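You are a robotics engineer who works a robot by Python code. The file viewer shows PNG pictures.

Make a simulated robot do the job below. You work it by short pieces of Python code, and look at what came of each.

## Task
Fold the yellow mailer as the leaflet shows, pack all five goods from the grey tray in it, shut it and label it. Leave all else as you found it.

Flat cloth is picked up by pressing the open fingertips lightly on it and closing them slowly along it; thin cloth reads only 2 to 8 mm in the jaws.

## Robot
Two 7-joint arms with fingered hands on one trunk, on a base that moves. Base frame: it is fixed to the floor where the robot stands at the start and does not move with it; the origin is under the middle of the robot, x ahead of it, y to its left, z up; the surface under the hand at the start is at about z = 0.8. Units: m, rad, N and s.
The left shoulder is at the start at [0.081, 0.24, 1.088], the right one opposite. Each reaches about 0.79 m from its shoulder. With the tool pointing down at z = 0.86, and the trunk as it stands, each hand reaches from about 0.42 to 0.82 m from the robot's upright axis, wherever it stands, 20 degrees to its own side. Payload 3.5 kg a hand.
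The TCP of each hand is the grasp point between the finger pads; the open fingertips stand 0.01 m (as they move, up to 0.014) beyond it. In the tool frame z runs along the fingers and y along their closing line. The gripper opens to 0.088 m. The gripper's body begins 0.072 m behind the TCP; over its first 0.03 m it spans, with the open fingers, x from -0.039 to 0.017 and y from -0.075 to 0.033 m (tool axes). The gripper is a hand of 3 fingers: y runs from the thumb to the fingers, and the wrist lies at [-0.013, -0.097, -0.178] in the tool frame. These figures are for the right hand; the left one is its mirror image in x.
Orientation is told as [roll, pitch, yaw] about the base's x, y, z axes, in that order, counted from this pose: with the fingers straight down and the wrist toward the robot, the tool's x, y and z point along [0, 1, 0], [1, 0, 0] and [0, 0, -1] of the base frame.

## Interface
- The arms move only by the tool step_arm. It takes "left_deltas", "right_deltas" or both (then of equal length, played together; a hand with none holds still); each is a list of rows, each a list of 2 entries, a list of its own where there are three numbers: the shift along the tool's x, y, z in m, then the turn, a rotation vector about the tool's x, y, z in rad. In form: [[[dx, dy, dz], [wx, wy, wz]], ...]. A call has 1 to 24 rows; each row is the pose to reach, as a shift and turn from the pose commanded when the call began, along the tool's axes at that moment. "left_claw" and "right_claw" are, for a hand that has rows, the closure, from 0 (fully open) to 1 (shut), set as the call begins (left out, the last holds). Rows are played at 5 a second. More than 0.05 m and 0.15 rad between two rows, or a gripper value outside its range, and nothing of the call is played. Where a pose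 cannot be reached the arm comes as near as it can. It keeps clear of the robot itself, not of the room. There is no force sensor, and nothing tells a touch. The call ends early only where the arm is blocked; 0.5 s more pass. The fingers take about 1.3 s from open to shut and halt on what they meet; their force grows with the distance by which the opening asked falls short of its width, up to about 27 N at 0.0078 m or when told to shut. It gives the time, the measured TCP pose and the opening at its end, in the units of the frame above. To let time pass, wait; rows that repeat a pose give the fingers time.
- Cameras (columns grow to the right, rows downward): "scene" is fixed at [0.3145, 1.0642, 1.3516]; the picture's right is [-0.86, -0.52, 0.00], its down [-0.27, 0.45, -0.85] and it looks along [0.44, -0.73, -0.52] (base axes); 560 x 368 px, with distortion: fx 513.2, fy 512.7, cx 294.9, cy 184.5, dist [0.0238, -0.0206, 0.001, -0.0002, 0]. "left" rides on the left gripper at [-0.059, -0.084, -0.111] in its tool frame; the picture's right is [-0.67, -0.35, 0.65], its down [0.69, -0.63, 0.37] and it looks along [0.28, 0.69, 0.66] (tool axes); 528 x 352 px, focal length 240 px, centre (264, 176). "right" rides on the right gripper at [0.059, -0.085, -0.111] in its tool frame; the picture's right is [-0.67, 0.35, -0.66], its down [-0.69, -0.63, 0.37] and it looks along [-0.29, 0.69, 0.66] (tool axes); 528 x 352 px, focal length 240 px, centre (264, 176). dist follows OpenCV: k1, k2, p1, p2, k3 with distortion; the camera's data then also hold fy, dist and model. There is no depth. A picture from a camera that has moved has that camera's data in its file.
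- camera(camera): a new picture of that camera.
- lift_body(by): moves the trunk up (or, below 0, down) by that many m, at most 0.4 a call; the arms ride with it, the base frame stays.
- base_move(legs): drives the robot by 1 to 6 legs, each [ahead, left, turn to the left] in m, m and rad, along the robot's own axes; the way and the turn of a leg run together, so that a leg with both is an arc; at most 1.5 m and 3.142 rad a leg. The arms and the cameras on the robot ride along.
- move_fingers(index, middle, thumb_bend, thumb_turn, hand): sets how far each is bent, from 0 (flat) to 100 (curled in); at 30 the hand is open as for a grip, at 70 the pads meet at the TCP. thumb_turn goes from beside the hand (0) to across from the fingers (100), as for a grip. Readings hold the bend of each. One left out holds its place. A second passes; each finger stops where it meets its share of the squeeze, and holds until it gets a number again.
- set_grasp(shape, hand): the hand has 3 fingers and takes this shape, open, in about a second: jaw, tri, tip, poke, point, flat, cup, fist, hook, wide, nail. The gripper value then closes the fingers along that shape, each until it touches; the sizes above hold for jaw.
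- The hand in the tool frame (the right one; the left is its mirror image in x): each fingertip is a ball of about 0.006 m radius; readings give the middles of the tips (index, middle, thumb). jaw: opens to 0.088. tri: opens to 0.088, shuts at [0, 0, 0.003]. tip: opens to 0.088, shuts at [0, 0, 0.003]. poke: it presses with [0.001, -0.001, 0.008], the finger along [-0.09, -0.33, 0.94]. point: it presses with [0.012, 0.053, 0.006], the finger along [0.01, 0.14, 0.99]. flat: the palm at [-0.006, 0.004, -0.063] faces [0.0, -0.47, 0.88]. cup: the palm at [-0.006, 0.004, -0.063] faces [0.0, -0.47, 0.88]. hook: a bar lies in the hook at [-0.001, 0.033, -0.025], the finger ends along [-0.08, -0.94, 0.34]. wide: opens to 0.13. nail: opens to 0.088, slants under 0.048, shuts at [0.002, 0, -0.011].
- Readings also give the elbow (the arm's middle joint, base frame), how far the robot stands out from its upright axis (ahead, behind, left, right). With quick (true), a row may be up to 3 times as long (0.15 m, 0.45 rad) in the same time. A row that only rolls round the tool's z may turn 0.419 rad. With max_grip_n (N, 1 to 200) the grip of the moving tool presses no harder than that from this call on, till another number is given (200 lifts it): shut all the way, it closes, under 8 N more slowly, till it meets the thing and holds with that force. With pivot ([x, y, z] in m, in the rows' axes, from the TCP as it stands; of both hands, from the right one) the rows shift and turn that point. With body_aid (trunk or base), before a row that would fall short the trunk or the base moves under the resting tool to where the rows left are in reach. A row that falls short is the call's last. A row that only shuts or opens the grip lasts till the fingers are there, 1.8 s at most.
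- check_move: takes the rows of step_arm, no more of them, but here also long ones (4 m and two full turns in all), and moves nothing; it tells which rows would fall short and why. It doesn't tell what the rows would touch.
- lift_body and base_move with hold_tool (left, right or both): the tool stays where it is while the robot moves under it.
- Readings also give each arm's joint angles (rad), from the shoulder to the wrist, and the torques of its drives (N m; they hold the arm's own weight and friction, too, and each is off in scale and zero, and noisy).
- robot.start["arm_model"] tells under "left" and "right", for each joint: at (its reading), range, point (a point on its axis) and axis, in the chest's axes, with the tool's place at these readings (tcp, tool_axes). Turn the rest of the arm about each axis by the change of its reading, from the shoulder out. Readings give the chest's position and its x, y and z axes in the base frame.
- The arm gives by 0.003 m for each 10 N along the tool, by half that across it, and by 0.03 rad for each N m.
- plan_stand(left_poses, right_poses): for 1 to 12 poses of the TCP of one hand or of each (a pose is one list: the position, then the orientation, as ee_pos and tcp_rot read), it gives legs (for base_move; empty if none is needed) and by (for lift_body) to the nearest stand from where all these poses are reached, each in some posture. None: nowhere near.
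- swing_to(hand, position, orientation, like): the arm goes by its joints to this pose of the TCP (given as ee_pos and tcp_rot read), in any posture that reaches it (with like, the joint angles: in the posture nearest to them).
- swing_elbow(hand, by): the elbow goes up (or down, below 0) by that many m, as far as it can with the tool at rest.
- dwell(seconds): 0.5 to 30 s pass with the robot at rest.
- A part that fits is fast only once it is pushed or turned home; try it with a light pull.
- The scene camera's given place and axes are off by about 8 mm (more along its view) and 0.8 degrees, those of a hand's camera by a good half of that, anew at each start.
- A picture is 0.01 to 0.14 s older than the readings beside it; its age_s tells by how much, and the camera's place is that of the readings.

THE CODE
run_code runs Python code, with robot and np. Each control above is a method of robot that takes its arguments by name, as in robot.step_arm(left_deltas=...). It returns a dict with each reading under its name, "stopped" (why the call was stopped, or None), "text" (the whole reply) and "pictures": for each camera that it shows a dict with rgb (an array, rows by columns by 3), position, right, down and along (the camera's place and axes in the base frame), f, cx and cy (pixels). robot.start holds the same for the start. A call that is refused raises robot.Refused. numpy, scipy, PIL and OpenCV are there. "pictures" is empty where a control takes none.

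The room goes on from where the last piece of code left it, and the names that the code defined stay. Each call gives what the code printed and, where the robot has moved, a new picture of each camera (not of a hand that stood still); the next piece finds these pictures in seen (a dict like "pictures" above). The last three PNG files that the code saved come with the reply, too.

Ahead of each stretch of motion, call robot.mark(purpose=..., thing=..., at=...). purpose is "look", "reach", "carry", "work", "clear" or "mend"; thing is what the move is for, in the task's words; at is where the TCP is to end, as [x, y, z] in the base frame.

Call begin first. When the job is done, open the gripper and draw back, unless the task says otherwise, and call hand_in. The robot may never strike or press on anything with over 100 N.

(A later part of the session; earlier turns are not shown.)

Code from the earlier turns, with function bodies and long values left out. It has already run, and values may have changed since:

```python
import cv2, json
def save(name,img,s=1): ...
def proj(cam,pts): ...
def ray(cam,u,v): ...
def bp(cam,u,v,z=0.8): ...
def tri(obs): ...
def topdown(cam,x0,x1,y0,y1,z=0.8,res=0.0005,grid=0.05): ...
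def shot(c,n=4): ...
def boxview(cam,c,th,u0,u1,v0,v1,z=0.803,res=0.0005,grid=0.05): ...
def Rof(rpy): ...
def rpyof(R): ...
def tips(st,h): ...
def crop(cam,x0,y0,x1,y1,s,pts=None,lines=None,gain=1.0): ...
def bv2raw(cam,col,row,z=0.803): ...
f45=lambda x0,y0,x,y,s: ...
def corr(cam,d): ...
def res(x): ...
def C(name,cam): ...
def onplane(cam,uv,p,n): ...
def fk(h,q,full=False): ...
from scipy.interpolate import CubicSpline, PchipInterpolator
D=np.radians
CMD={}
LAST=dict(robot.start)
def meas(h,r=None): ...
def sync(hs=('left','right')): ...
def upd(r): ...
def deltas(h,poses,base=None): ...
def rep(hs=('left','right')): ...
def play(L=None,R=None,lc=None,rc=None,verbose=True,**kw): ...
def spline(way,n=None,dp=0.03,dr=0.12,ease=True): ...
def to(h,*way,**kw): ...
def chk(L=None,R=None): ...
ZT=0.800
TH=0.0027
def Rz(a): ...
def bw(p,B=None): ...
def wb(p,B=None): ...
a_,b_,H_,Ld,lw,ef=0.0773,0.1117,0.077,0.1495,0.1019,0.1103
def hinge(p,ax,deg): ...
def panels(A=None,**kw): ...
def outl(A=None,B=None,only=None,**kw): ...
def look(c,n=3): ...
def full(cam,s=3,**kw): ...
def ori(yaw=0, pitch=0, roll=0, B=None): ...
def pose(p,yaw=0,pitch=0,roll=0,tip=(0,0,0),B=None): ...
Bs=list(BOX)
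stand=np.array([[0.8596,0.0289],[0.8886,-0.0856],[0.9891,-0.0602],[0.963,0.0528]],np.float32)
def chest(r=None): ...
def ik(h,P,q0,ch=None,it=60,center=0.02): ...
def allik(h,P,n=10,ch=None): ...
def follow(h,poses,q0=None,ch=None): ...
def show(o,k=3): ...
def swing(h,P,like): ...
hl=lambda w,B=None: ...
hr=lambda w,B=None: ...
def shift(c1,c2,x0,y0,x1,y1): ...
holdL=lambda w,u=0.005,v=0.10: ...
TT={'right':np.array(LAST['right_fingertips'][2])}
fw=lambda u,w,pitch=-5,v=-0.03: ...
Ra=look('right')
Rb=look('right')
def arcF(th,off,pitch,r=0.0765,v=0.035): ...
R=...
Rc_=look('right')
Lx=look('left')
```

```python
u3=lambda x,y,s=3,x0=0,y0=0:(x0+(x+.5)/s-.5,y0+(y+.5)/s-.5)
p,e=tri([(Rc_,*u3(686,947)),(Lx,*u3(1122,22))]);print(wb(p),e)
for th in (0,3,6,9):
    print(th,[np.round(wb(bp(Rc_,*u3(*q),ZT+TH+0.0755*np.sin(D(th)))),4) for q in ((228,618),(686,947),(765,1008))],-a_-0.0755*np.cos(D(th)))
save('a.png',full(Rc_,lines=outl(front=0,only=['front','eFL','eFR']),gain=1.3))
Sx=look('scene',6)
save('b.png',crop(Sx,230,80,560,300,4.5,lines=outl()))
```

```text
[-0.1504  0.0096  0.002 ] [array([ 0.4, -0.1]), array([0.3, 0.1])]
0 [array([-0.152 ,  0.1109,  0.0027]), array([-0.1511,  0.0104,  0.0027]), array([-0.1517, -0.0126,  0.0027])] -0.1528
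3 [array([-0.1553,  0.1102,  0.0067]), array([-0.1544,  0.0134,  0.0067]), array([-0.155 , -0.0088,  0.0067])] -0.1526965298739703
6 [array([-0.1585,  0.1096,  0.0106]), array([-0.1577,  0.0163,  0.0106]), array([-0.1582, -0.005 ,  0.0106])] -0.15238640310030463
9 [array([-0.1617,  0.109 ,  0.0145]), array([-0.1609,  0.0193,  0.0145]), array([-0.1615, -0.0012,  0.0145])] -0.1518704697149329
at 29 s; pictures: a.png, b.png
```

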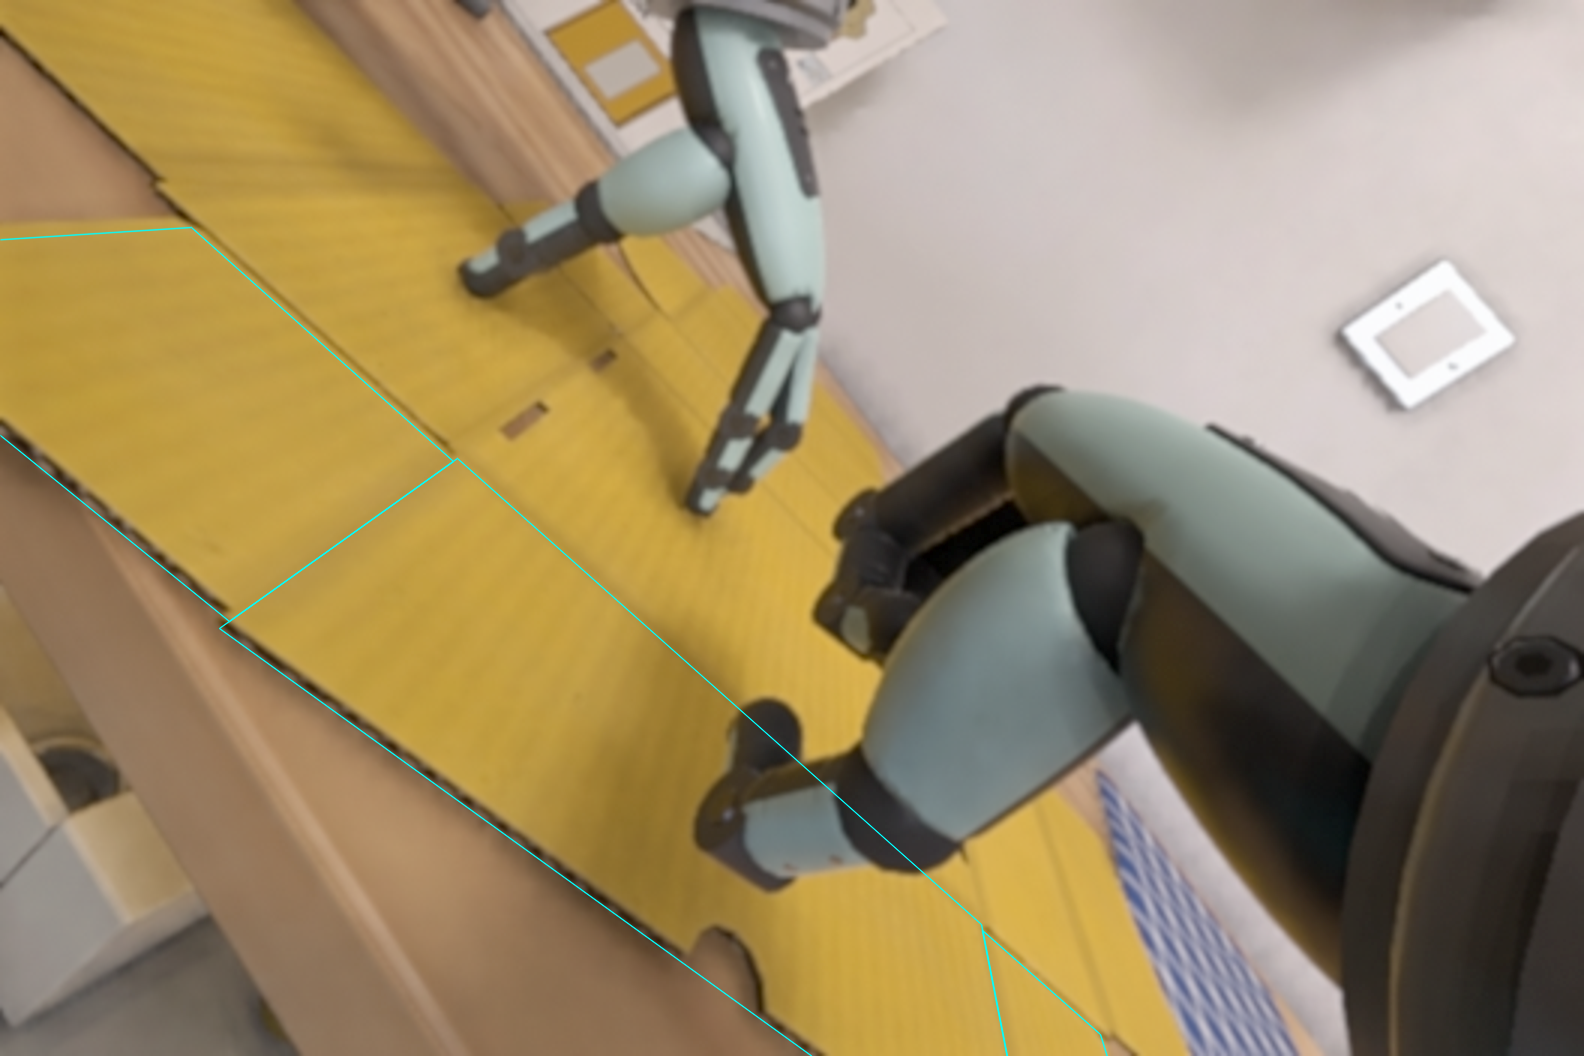

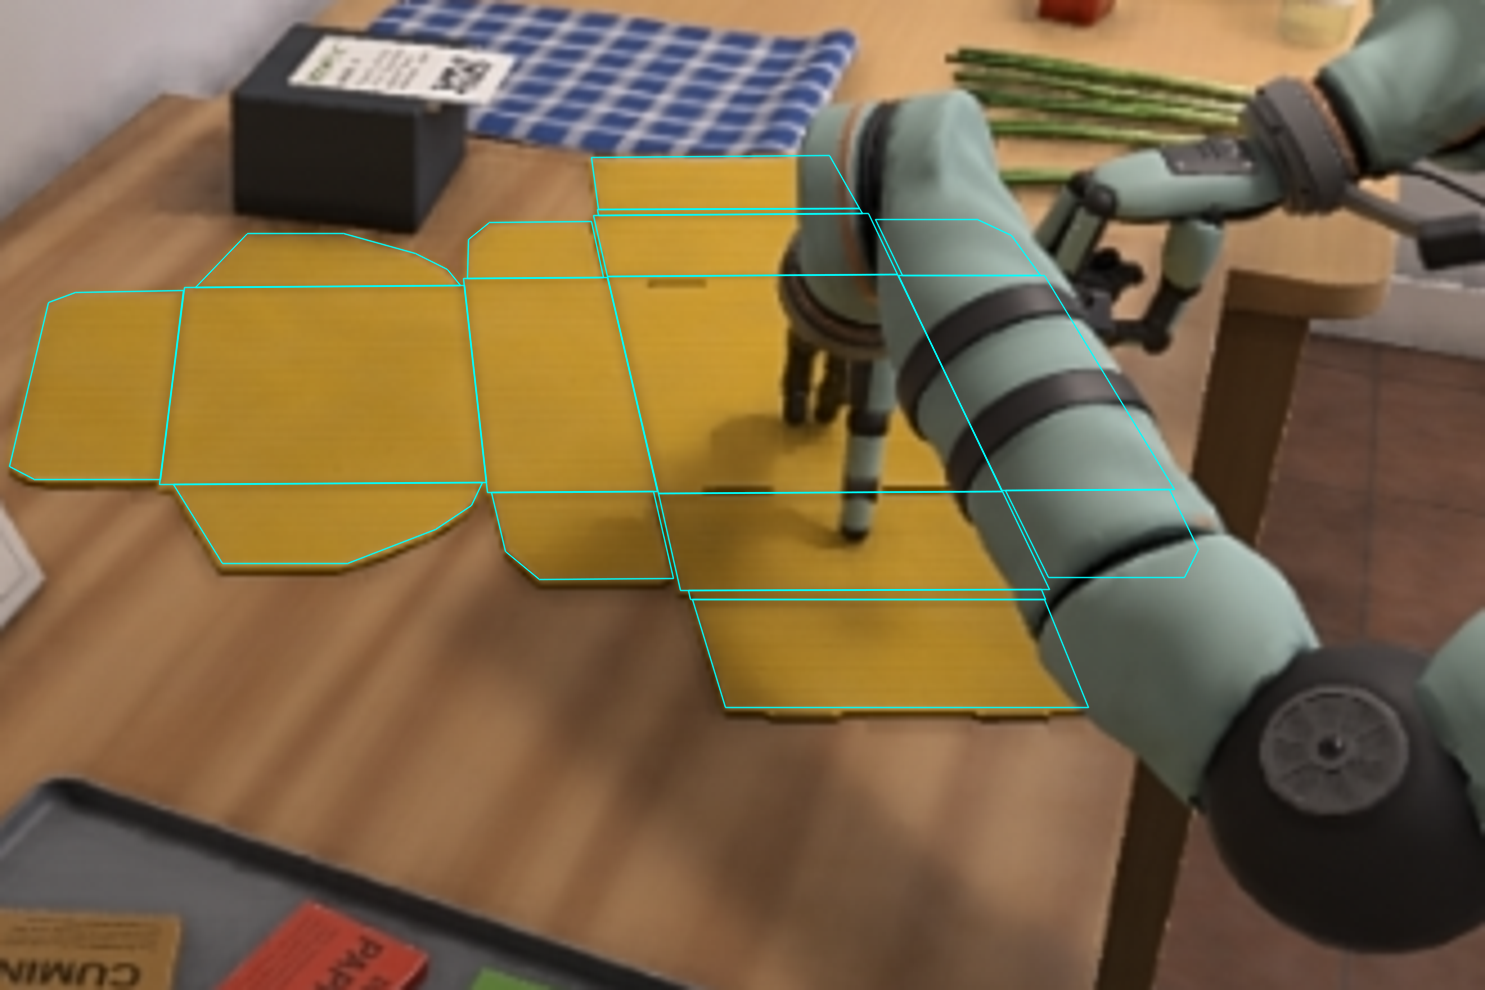

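```python
BOX=[Bs[0]+0.0103*np.cos(Bs[2]),Bs[1]+0.0103*np.sin(Bs[2]),Bs[2]+D(0.2)];TH=0.0022
robot.mark(purpose='mend',thing='yellow mailer',at=list(bw((0.05,-0.19,0.01))))
r=upd(robot.move_fingers(index=33,hand='right'));print(LAST['right_fingertips'],LAST['right_bend'])
print(wb(tips(LAST,'right')))
Bd0=list(BOX);Bway=np.array([Bd0,[0.598,0.120,D(27)],[0.562,0.150,D(17)],[0.532,0.16,D(8)]])
fB=PchipInterpolator([0,.3,.65,1],Bway)
for s in np.linspace(0,1,11):
    pts=np.vstack([np.linspace(l[i],l[i+1],15) for l in outl(B=fB(s)) for i in range(len(l)-1)])
    print(round(s,1),round(-max(cv2.pointPolygonTest(stand,(float(p[0]),float(p[1])),True) for p in pts),3),end='; ')
TI={'right':np.array(LAST['right_fingertips'][0])};TT['left']=np.array([-0.0008,-0.0502,0.0011])
def dR(du,dv,w,B=None):
    B=BOX if B is None else B
    return pose((0.082+du,-0.1875+dv,w),25-np.degrees(B[2]),3,tip=TI['right'],B=B)
def dL(du,w,B=None):
    B=BOX if B is None else B
    return pose((0.0767+du,0.235,w),-50-np.degrees(B[2]),16,tip=TT['left'],B=B)
R=to('right',pose((-0.03,-0.09,0.06),0,10,tip=TI['right']),dR(0.008,-0.008,0.025),dR(0.008,-0.008,0.0055))
L=to('left',pose((0.0,0.105,0.025),-88,5),dL(0.008,0.025),dL(0.008,0.0055),n=len(R))
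r=chk(L+[dL(0,0.0055,fB(s)) for s in (0,.3,.6,1)],R+[dR(0,0,0.0055,fB(s)) for s in (0,.3,.6,1)])
show(follow('right',R+[dR(0,0,0.0055,fB(s)) for s in (0,.3,.6,1)]))
```

```text
[[0.0051, 0.0104, -0.0087], [-0.0071, -0.0027, -0.0398], [0.0018, -0.022, -0.01]] [73.0, 93.0, 47.0, 100.0]
[[-0.1119  0.0399  0.0555]
 [-0.1364  0.0276  0.0786]
 [-0.1421  0.0365  0.0436]]
0.0 0.011; 0.1 0.023; 0.2 0.031; 0.3 0.036; 0.4 0.039; 0.5 0.038; 0.6 0.036; 0.7 0.031; 0.8 0.025; 0.9 0.025; 1.0 0.034; every row is in reach
left fingertips at the last pose, as now bent (base frame): [[0.634, 0.328, 0.833], [0.645, 0.336, 0.832], [0.576, 0.404, 0.806]]
right fingertips at the last pose, as now bent (base frame): [[0.642, -0.012, 0.804], [0.63, -0.03, 0.836], [0.611, -0.03, 0.806]]
   0 [ 1.02  1.08 -1.19  2.38  0.49 -1.37  1.76] e0.000 m0.13 [ 0.39 -0.33  1.  ]
   3 [ 1.11  1.19 -1.13  2.17  0.75 -1.08  1.47] e0.000 m0.35 [ 0.39 -0.35  1.04]
   6 [ 1.26  1.15 -1.19  1.81  1.08 -0.9   1.1 ] e0.000 m0.70 [ 0.41 -0.33  1.06]
   9 [ 1.36  0.95 -1.21  1.26  1.41 -0.81  0.62] e0.000 m1.22 [ 0.44 -0.27  1.05]
   12 [ 1.33  0.79 -1.16  0.97  1.48 -0.81  0.43] e0.000 m0.94 [ 0.45 -0.23  1.03]
   15 [ 1.25  0.97 -1.2   1.55  1.14 -0.94  1.02] e0.000 m0.97 [ 0.43 -0.29  1.03]
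   16 [ 1.16  1.1  -1.18  1.85  1.02 -1.04  1.25] e0.000 m0.66 [ 0.4  -0.32  1.03]
at 31 s; pictures: scene, right
```

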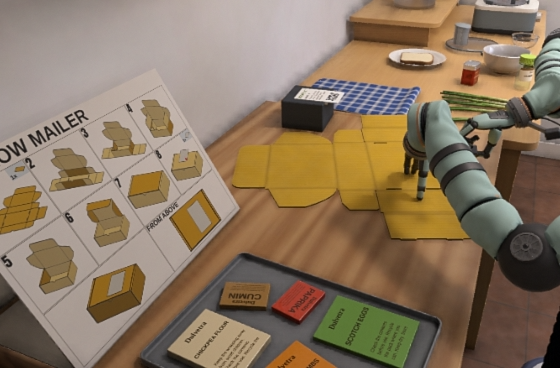

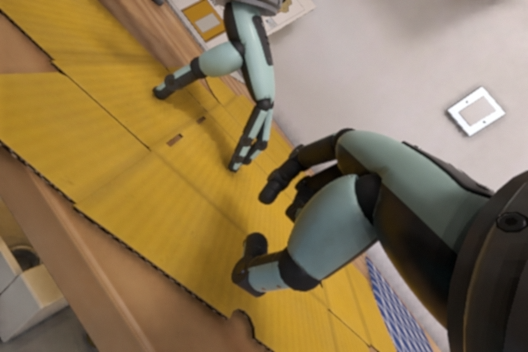

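```python
TI['right']=np.array([0.005,0.046,0.0025])
R=to('right',pose((-0.02,-0.08,0.06),0,10,tip=TI['right']),dR(0.008,-0.008,0.02))
L=to('left',pose((0.0,0.105,0.025),-88,5),dL(0.008,0.02),n=len(R))
play(L,R)
for h in ('left','right'):print(LAST[h+'_fingertips'],wb(tips(LAST,h)))
Rc_=look('right');Lx=look('left')
save('a.png',full(Rc_,lines=outl(),gain=1.3));save('b.png',full(Lx,lines=outl(),gain=1.3))
```

```text
left p [0.6092 0.2985 0.8347] err mm [-0.6  1.9 -0.2] rot [0.    0.    0.004] gap 0.0881 bend [30.0, 30.0, 30.0, 97.0] tq [11.78, 5.09, 5.13, 2.85, 0.17, 0.39, 0.13]
  right p [ 0.7574 -0.0598  0.8183] err mm [-0.2  2.2 -1.8] rot [ 0.002 -0.003  0.004] gap 0.055 bend [33.0, 93.0, 40.0, 100.0] tq [8.97, 4.26, 4.45, 0.43, 0.05, 0.31, -0.07]
[[-0.0053, 0.0488, 0.0025], [0.0092, 0.049, 0.0045], [0.0011, -0.0504, 0.0008]] [[0.0977 0.1422 0.0457]
 [0.1121 0.144  0.0439]
 [0.0868 0.2376 0.0201]]
[[0.0038, 0.0462, 0.0033], [-0.0071, -0.0027, -0.0398], [0.0018, -0.022, -0.01]] [[ 0.0911 -0.1945  0.0176]
 [ 0.0392 -0.2013  0.0579]
 [ 0.0223 -0.191   0.0271]]
at 36 s; pictures: scene, right, left, a.png, b.png
```

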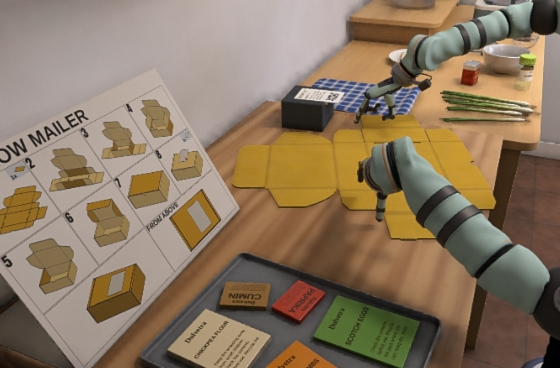

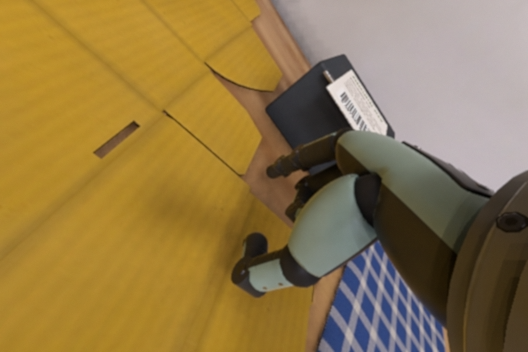

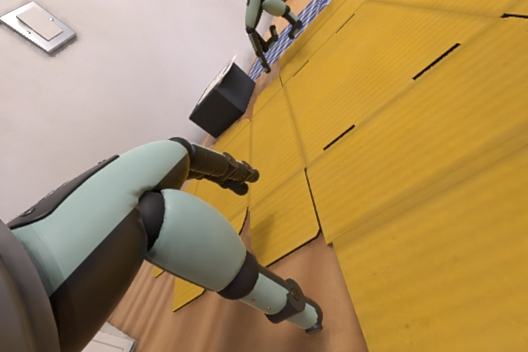

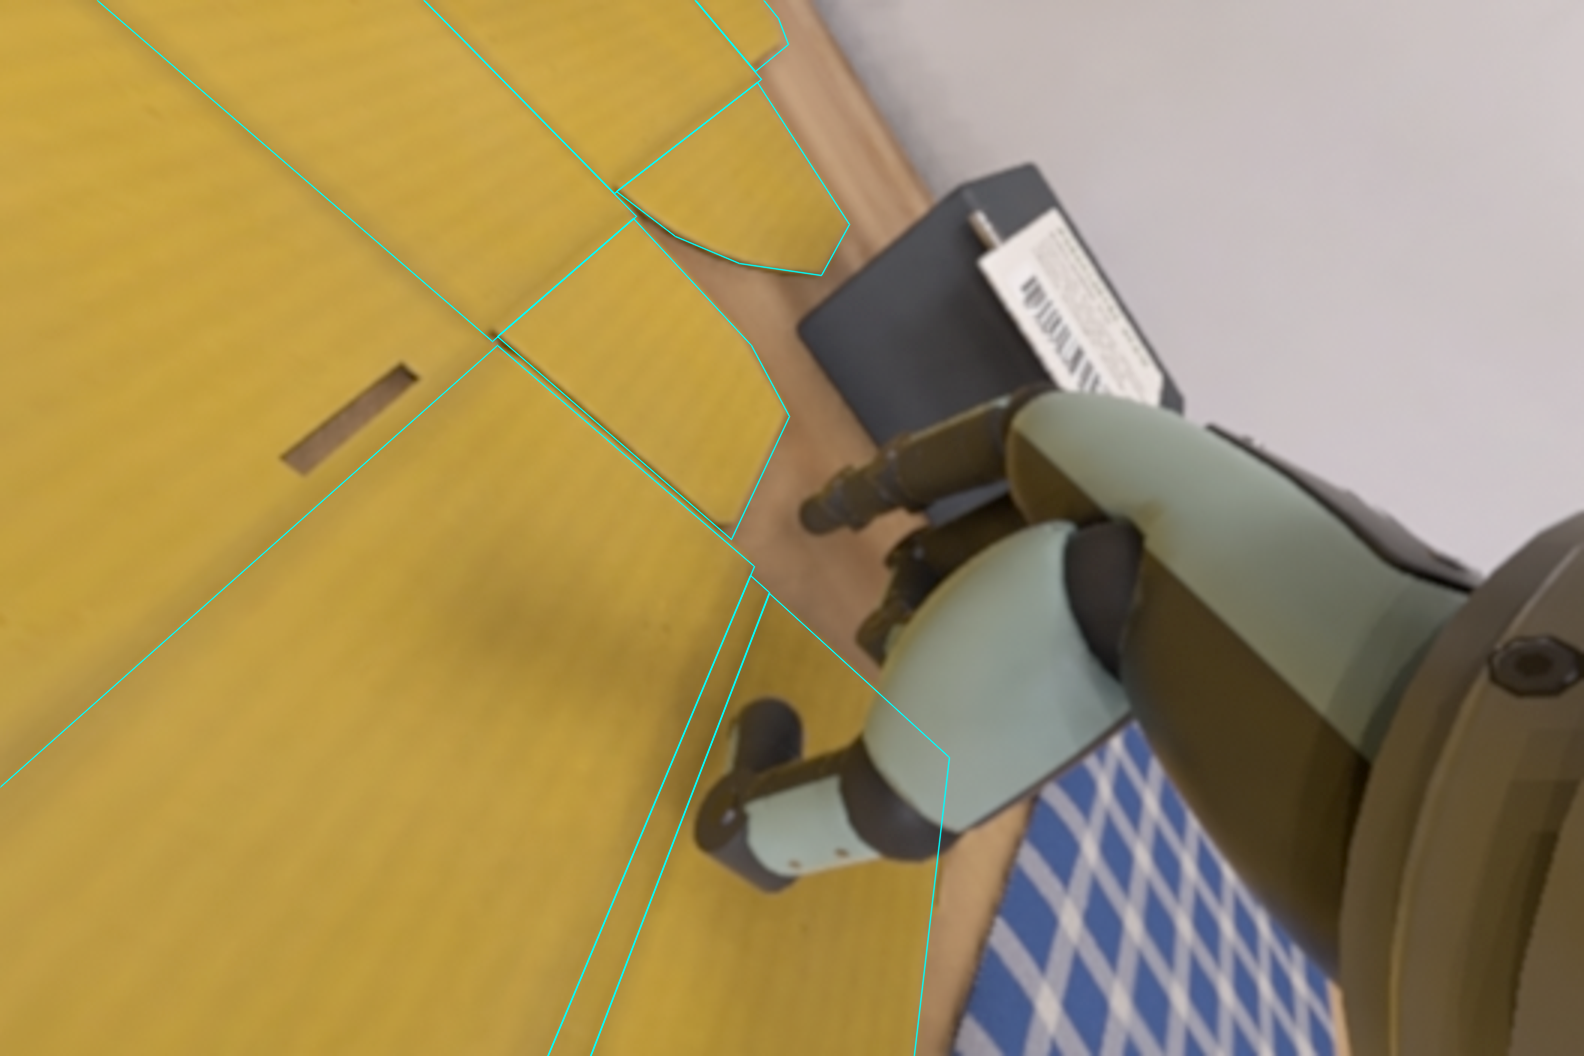

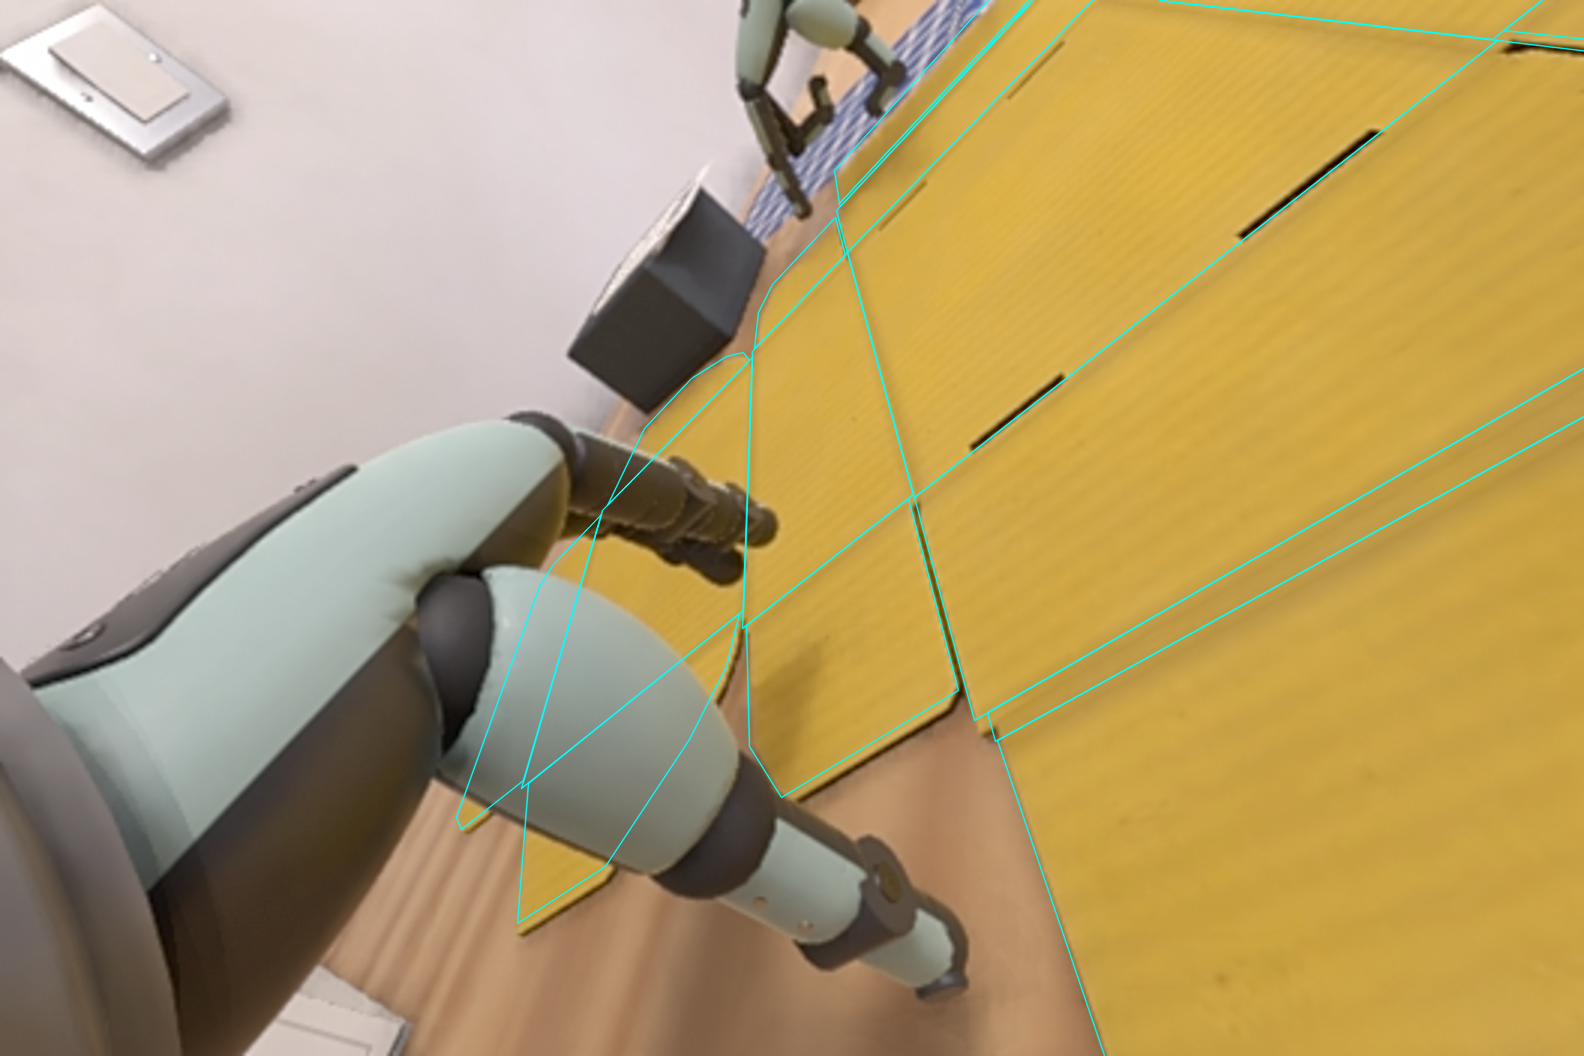

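```python
TI['right']=np.array([0.0042,0.0462,0.003]);TT['left']=np.array([0,-0.0503,0.001])
play([dL(0.007,0.011),dL(0.006,0.0052)],[dR(0.007,-0.007,0.012),dR(0.006,-0.006,0.0062)])
for h in ('left','right'):print(wb(tips(LAST,h)))
robot.mark(purpose='work',thing='yellow mailer',at=list(dL(0,0.0055,fB(1))[0]))
ss=[0,0.04,0.1,0.17,0.24,0.31]
play([dL(0,0.0052,fB(s)) for s in ss],[dR(0,0,0.0062,fB(s)) for s in ss])
BOX=list(fB(ss[-1]))
for h in ('left','right'):print(wb(tips(LAST,h)))
Rc_=look('right');Sx=look('scene')
save('a.png',full(Rc_,lines=outl(),gain=1.3));save('b.png',crop(Sx,230,80,560,300,4.5,lines=outl()))
```

```text
left p [0.608  0.2978 0.8219] err mm [0.4 2.8 1.9] rot [-0.001 -0.     0.001] gap 0.0881 bend [30.0, 30.0, 30.0, 97.0] tq [11.25, 6.03, 5.03, 2.73, 0.25, 0.29, 0.14]
  right p [ 0.7552 -0.058   0.807 ] err mm [0.9 2.6 0.2] rot [ 0.003 -0.005  0.002] gap 0.0551 bend [33.0, 93.0, 39.0, 100.0] tq [9.19, 3.99, 4.31, 0.27, 0.12, 0.27, -0.12]
[[0.0962 0.1421 0.033 ]
 [0.1106 0.144  0.0311]
 [0.0855 0.2376 0.0072]]
[[ 0.0901 -0.192   0.0064]
 [ 0.038  -0.1986  0.0466]
 [ 0.0213 -0.1883  0.0157]]
  left p [0.5907 0.329  0.8216] err mm [0.4 0.5 1.6] rot [-0.001 -0.     0.003] gap 0.086 bend [30.0, 30.0, 9.0, 97.0] tq [10.56, 6.59, 5.22, 3.25, 0.22, 0.33, 0.16]
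  right p [ 0.7152 -0.03    0.8071] err mm [0.4 2.6 0.3] rot [ 0.    -0.001  0.002] gap 0.0547 bend [33.0, 93.0, 40.0, 100.0] tq [8.54, 4.11, 4.34, 0.39, 0.12, 0.15, -0.14]
[[0.094  0.141  0.0327]
 [0.1083 0.1436 0.0308]
 [0.0782 0.2357 0.0069]]
[[ 0.0843 -0.1859  0.0063]
 [ 0.0322 -0.195   0.0467]
 [ 0.0147 -0.1856  0.0159]]
at 39 s; pictures: scene, right, left, a.png, b.png
```

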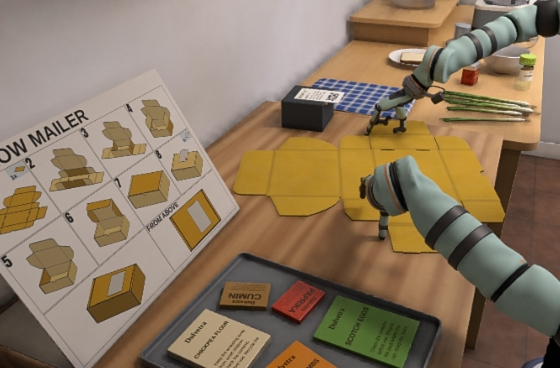

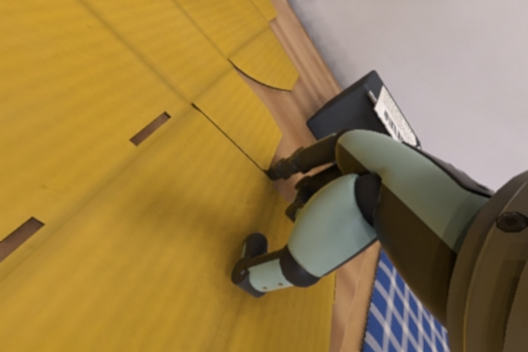

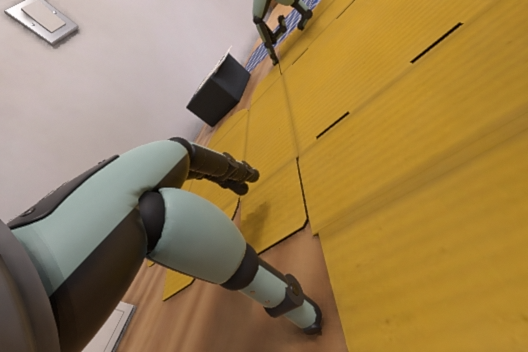

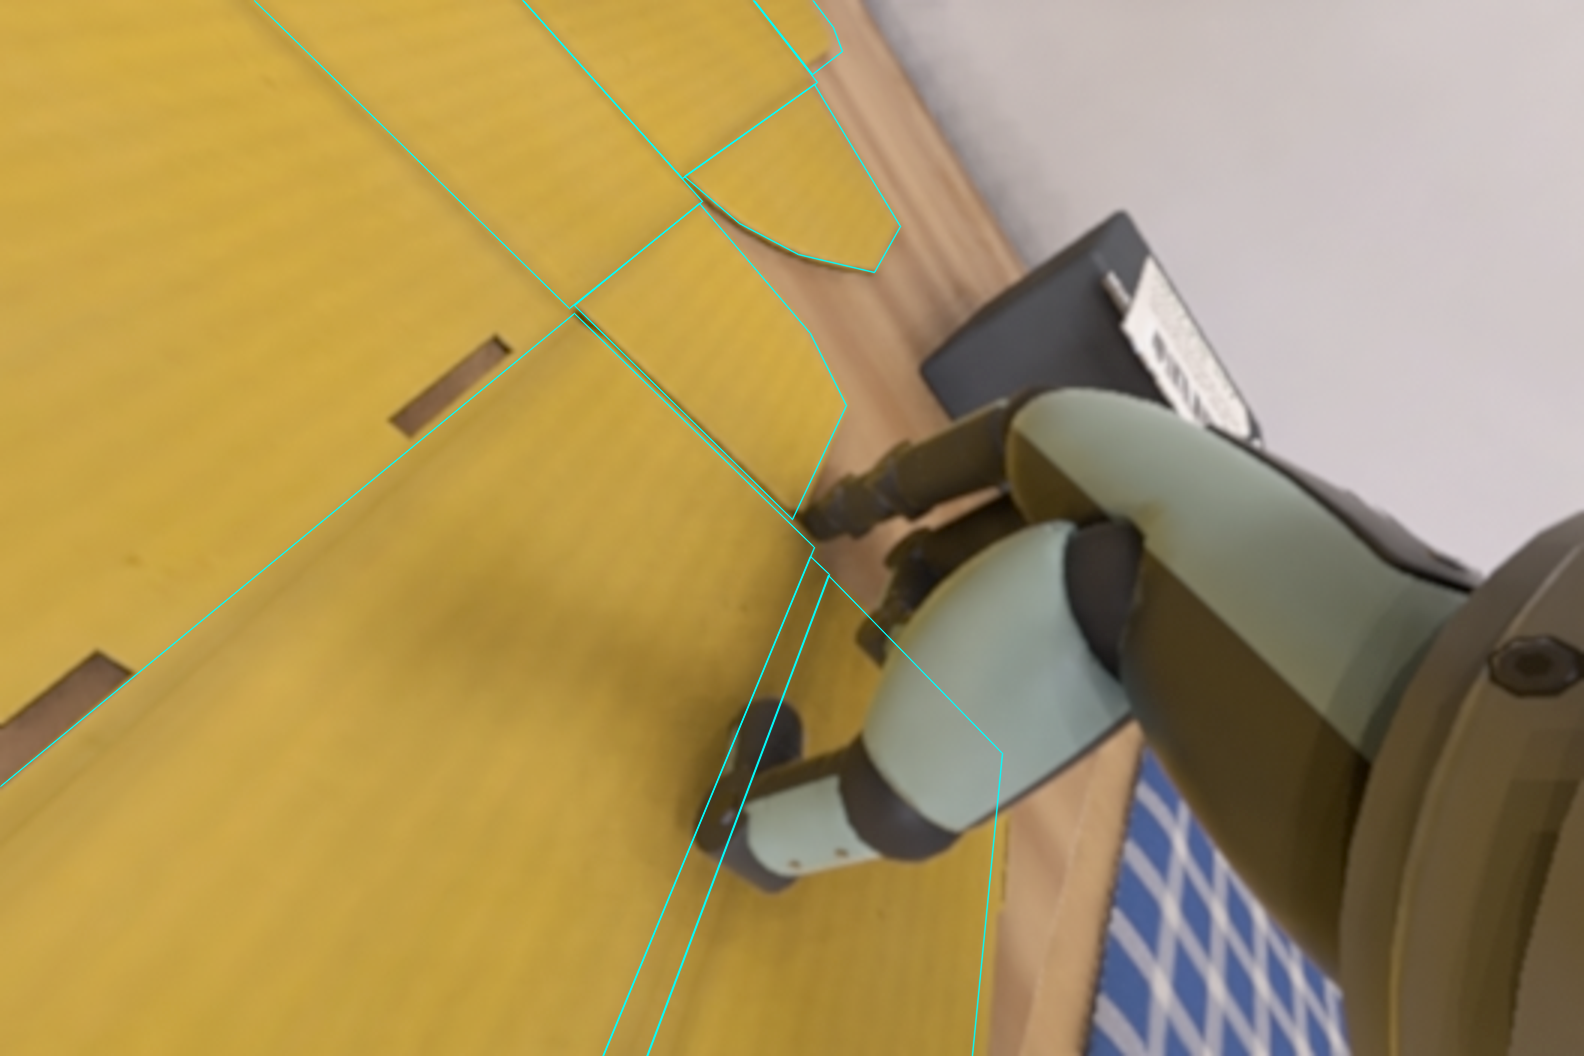

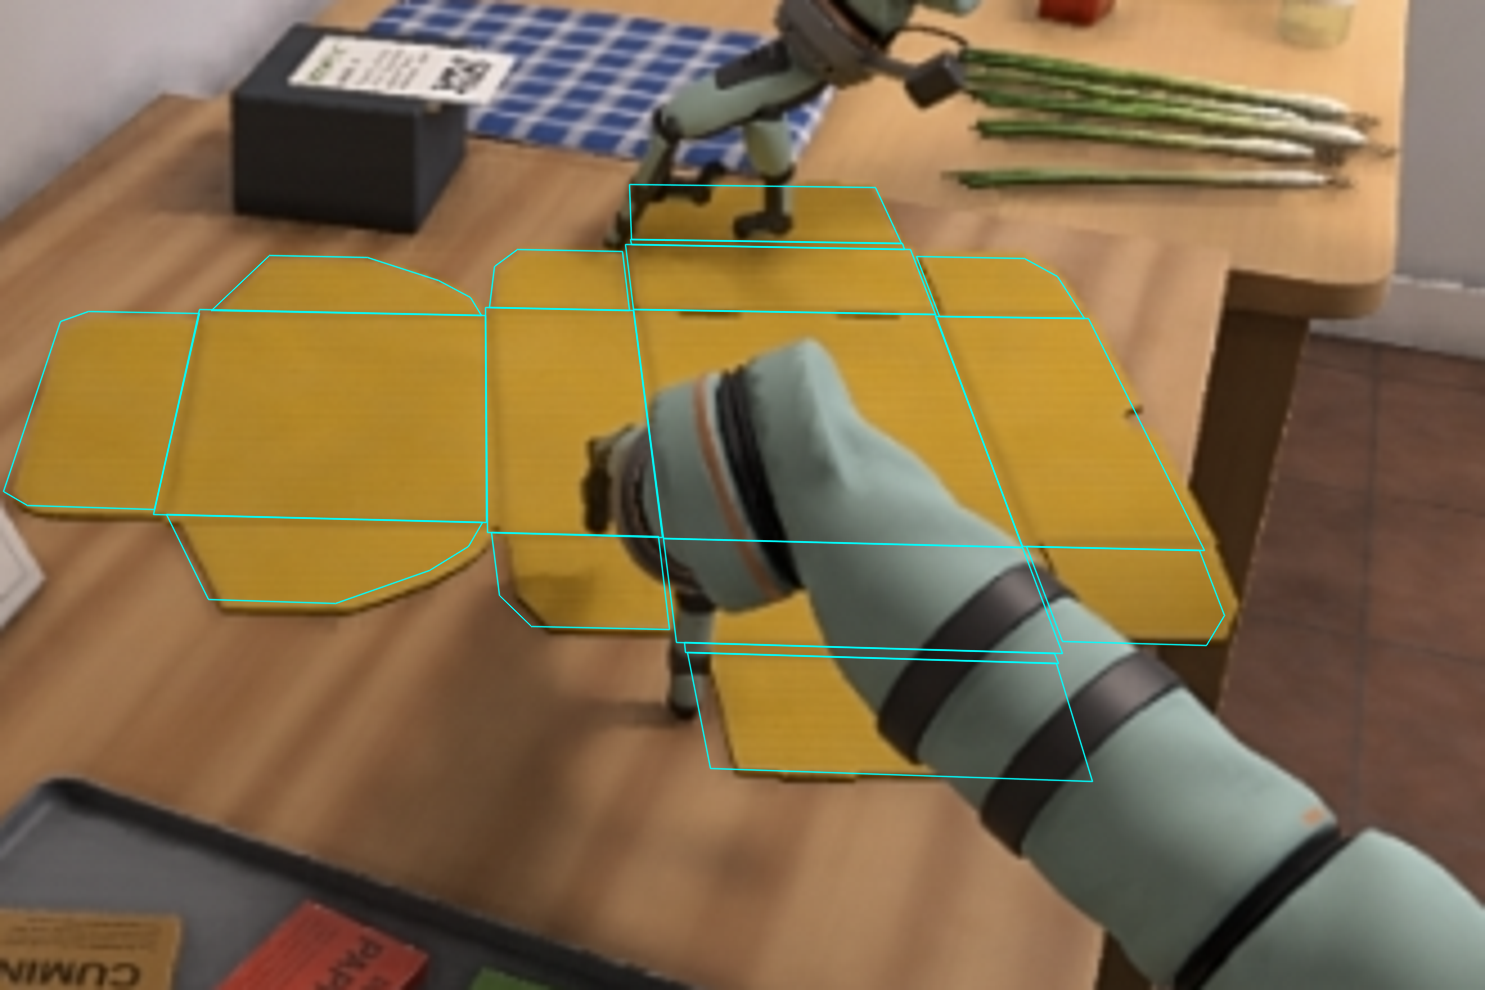

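```python
ss=np.array([0.36,0.43,0.51,0.59,0.67,0.75,0.83,0.9,0.96,1.0])
play([dL(0,0.0056,fB(s)) for s in ss],[dR(0,0,0.006,fB(s)) for s in ss])
BOX=list(fB(1))
Rc_=look('right');Sx=look('scene');Lx=look('left')
save('a.png',full(Rc_,lines=outl(),gain=1.3));save('b.png',crop(Sx,230,80,560,300,4.5,lines=outl()));save('c.png',full(Lx,lines=outl(),gain=1.3))
```

```text
left p [0.6069 0.3673 0.8216] err mm [0.7 0.7 1.2] rot [-0.     0.001  0.   ] gap 0.0821 bend [30.0, 30.0, 35.0, 98.0] tq [10.93, 6.66, 5.44, 3.38, 0.24, 0.44, 0.16]
  right p [ 0.5988 -0.0371  0.8085] err mm [-0.3  0.5  1.9] rot [ 0.    -0.005 -0.001] gap 0.0564 bend [33.0, 93.0, 39.0, 100.0] tq [5.92, 3.67, 3.26, 1.62, 0.29, 0.15, -0.15]
at 41 s; pictures: scene, right, left, a.png, b.png, c.png
```

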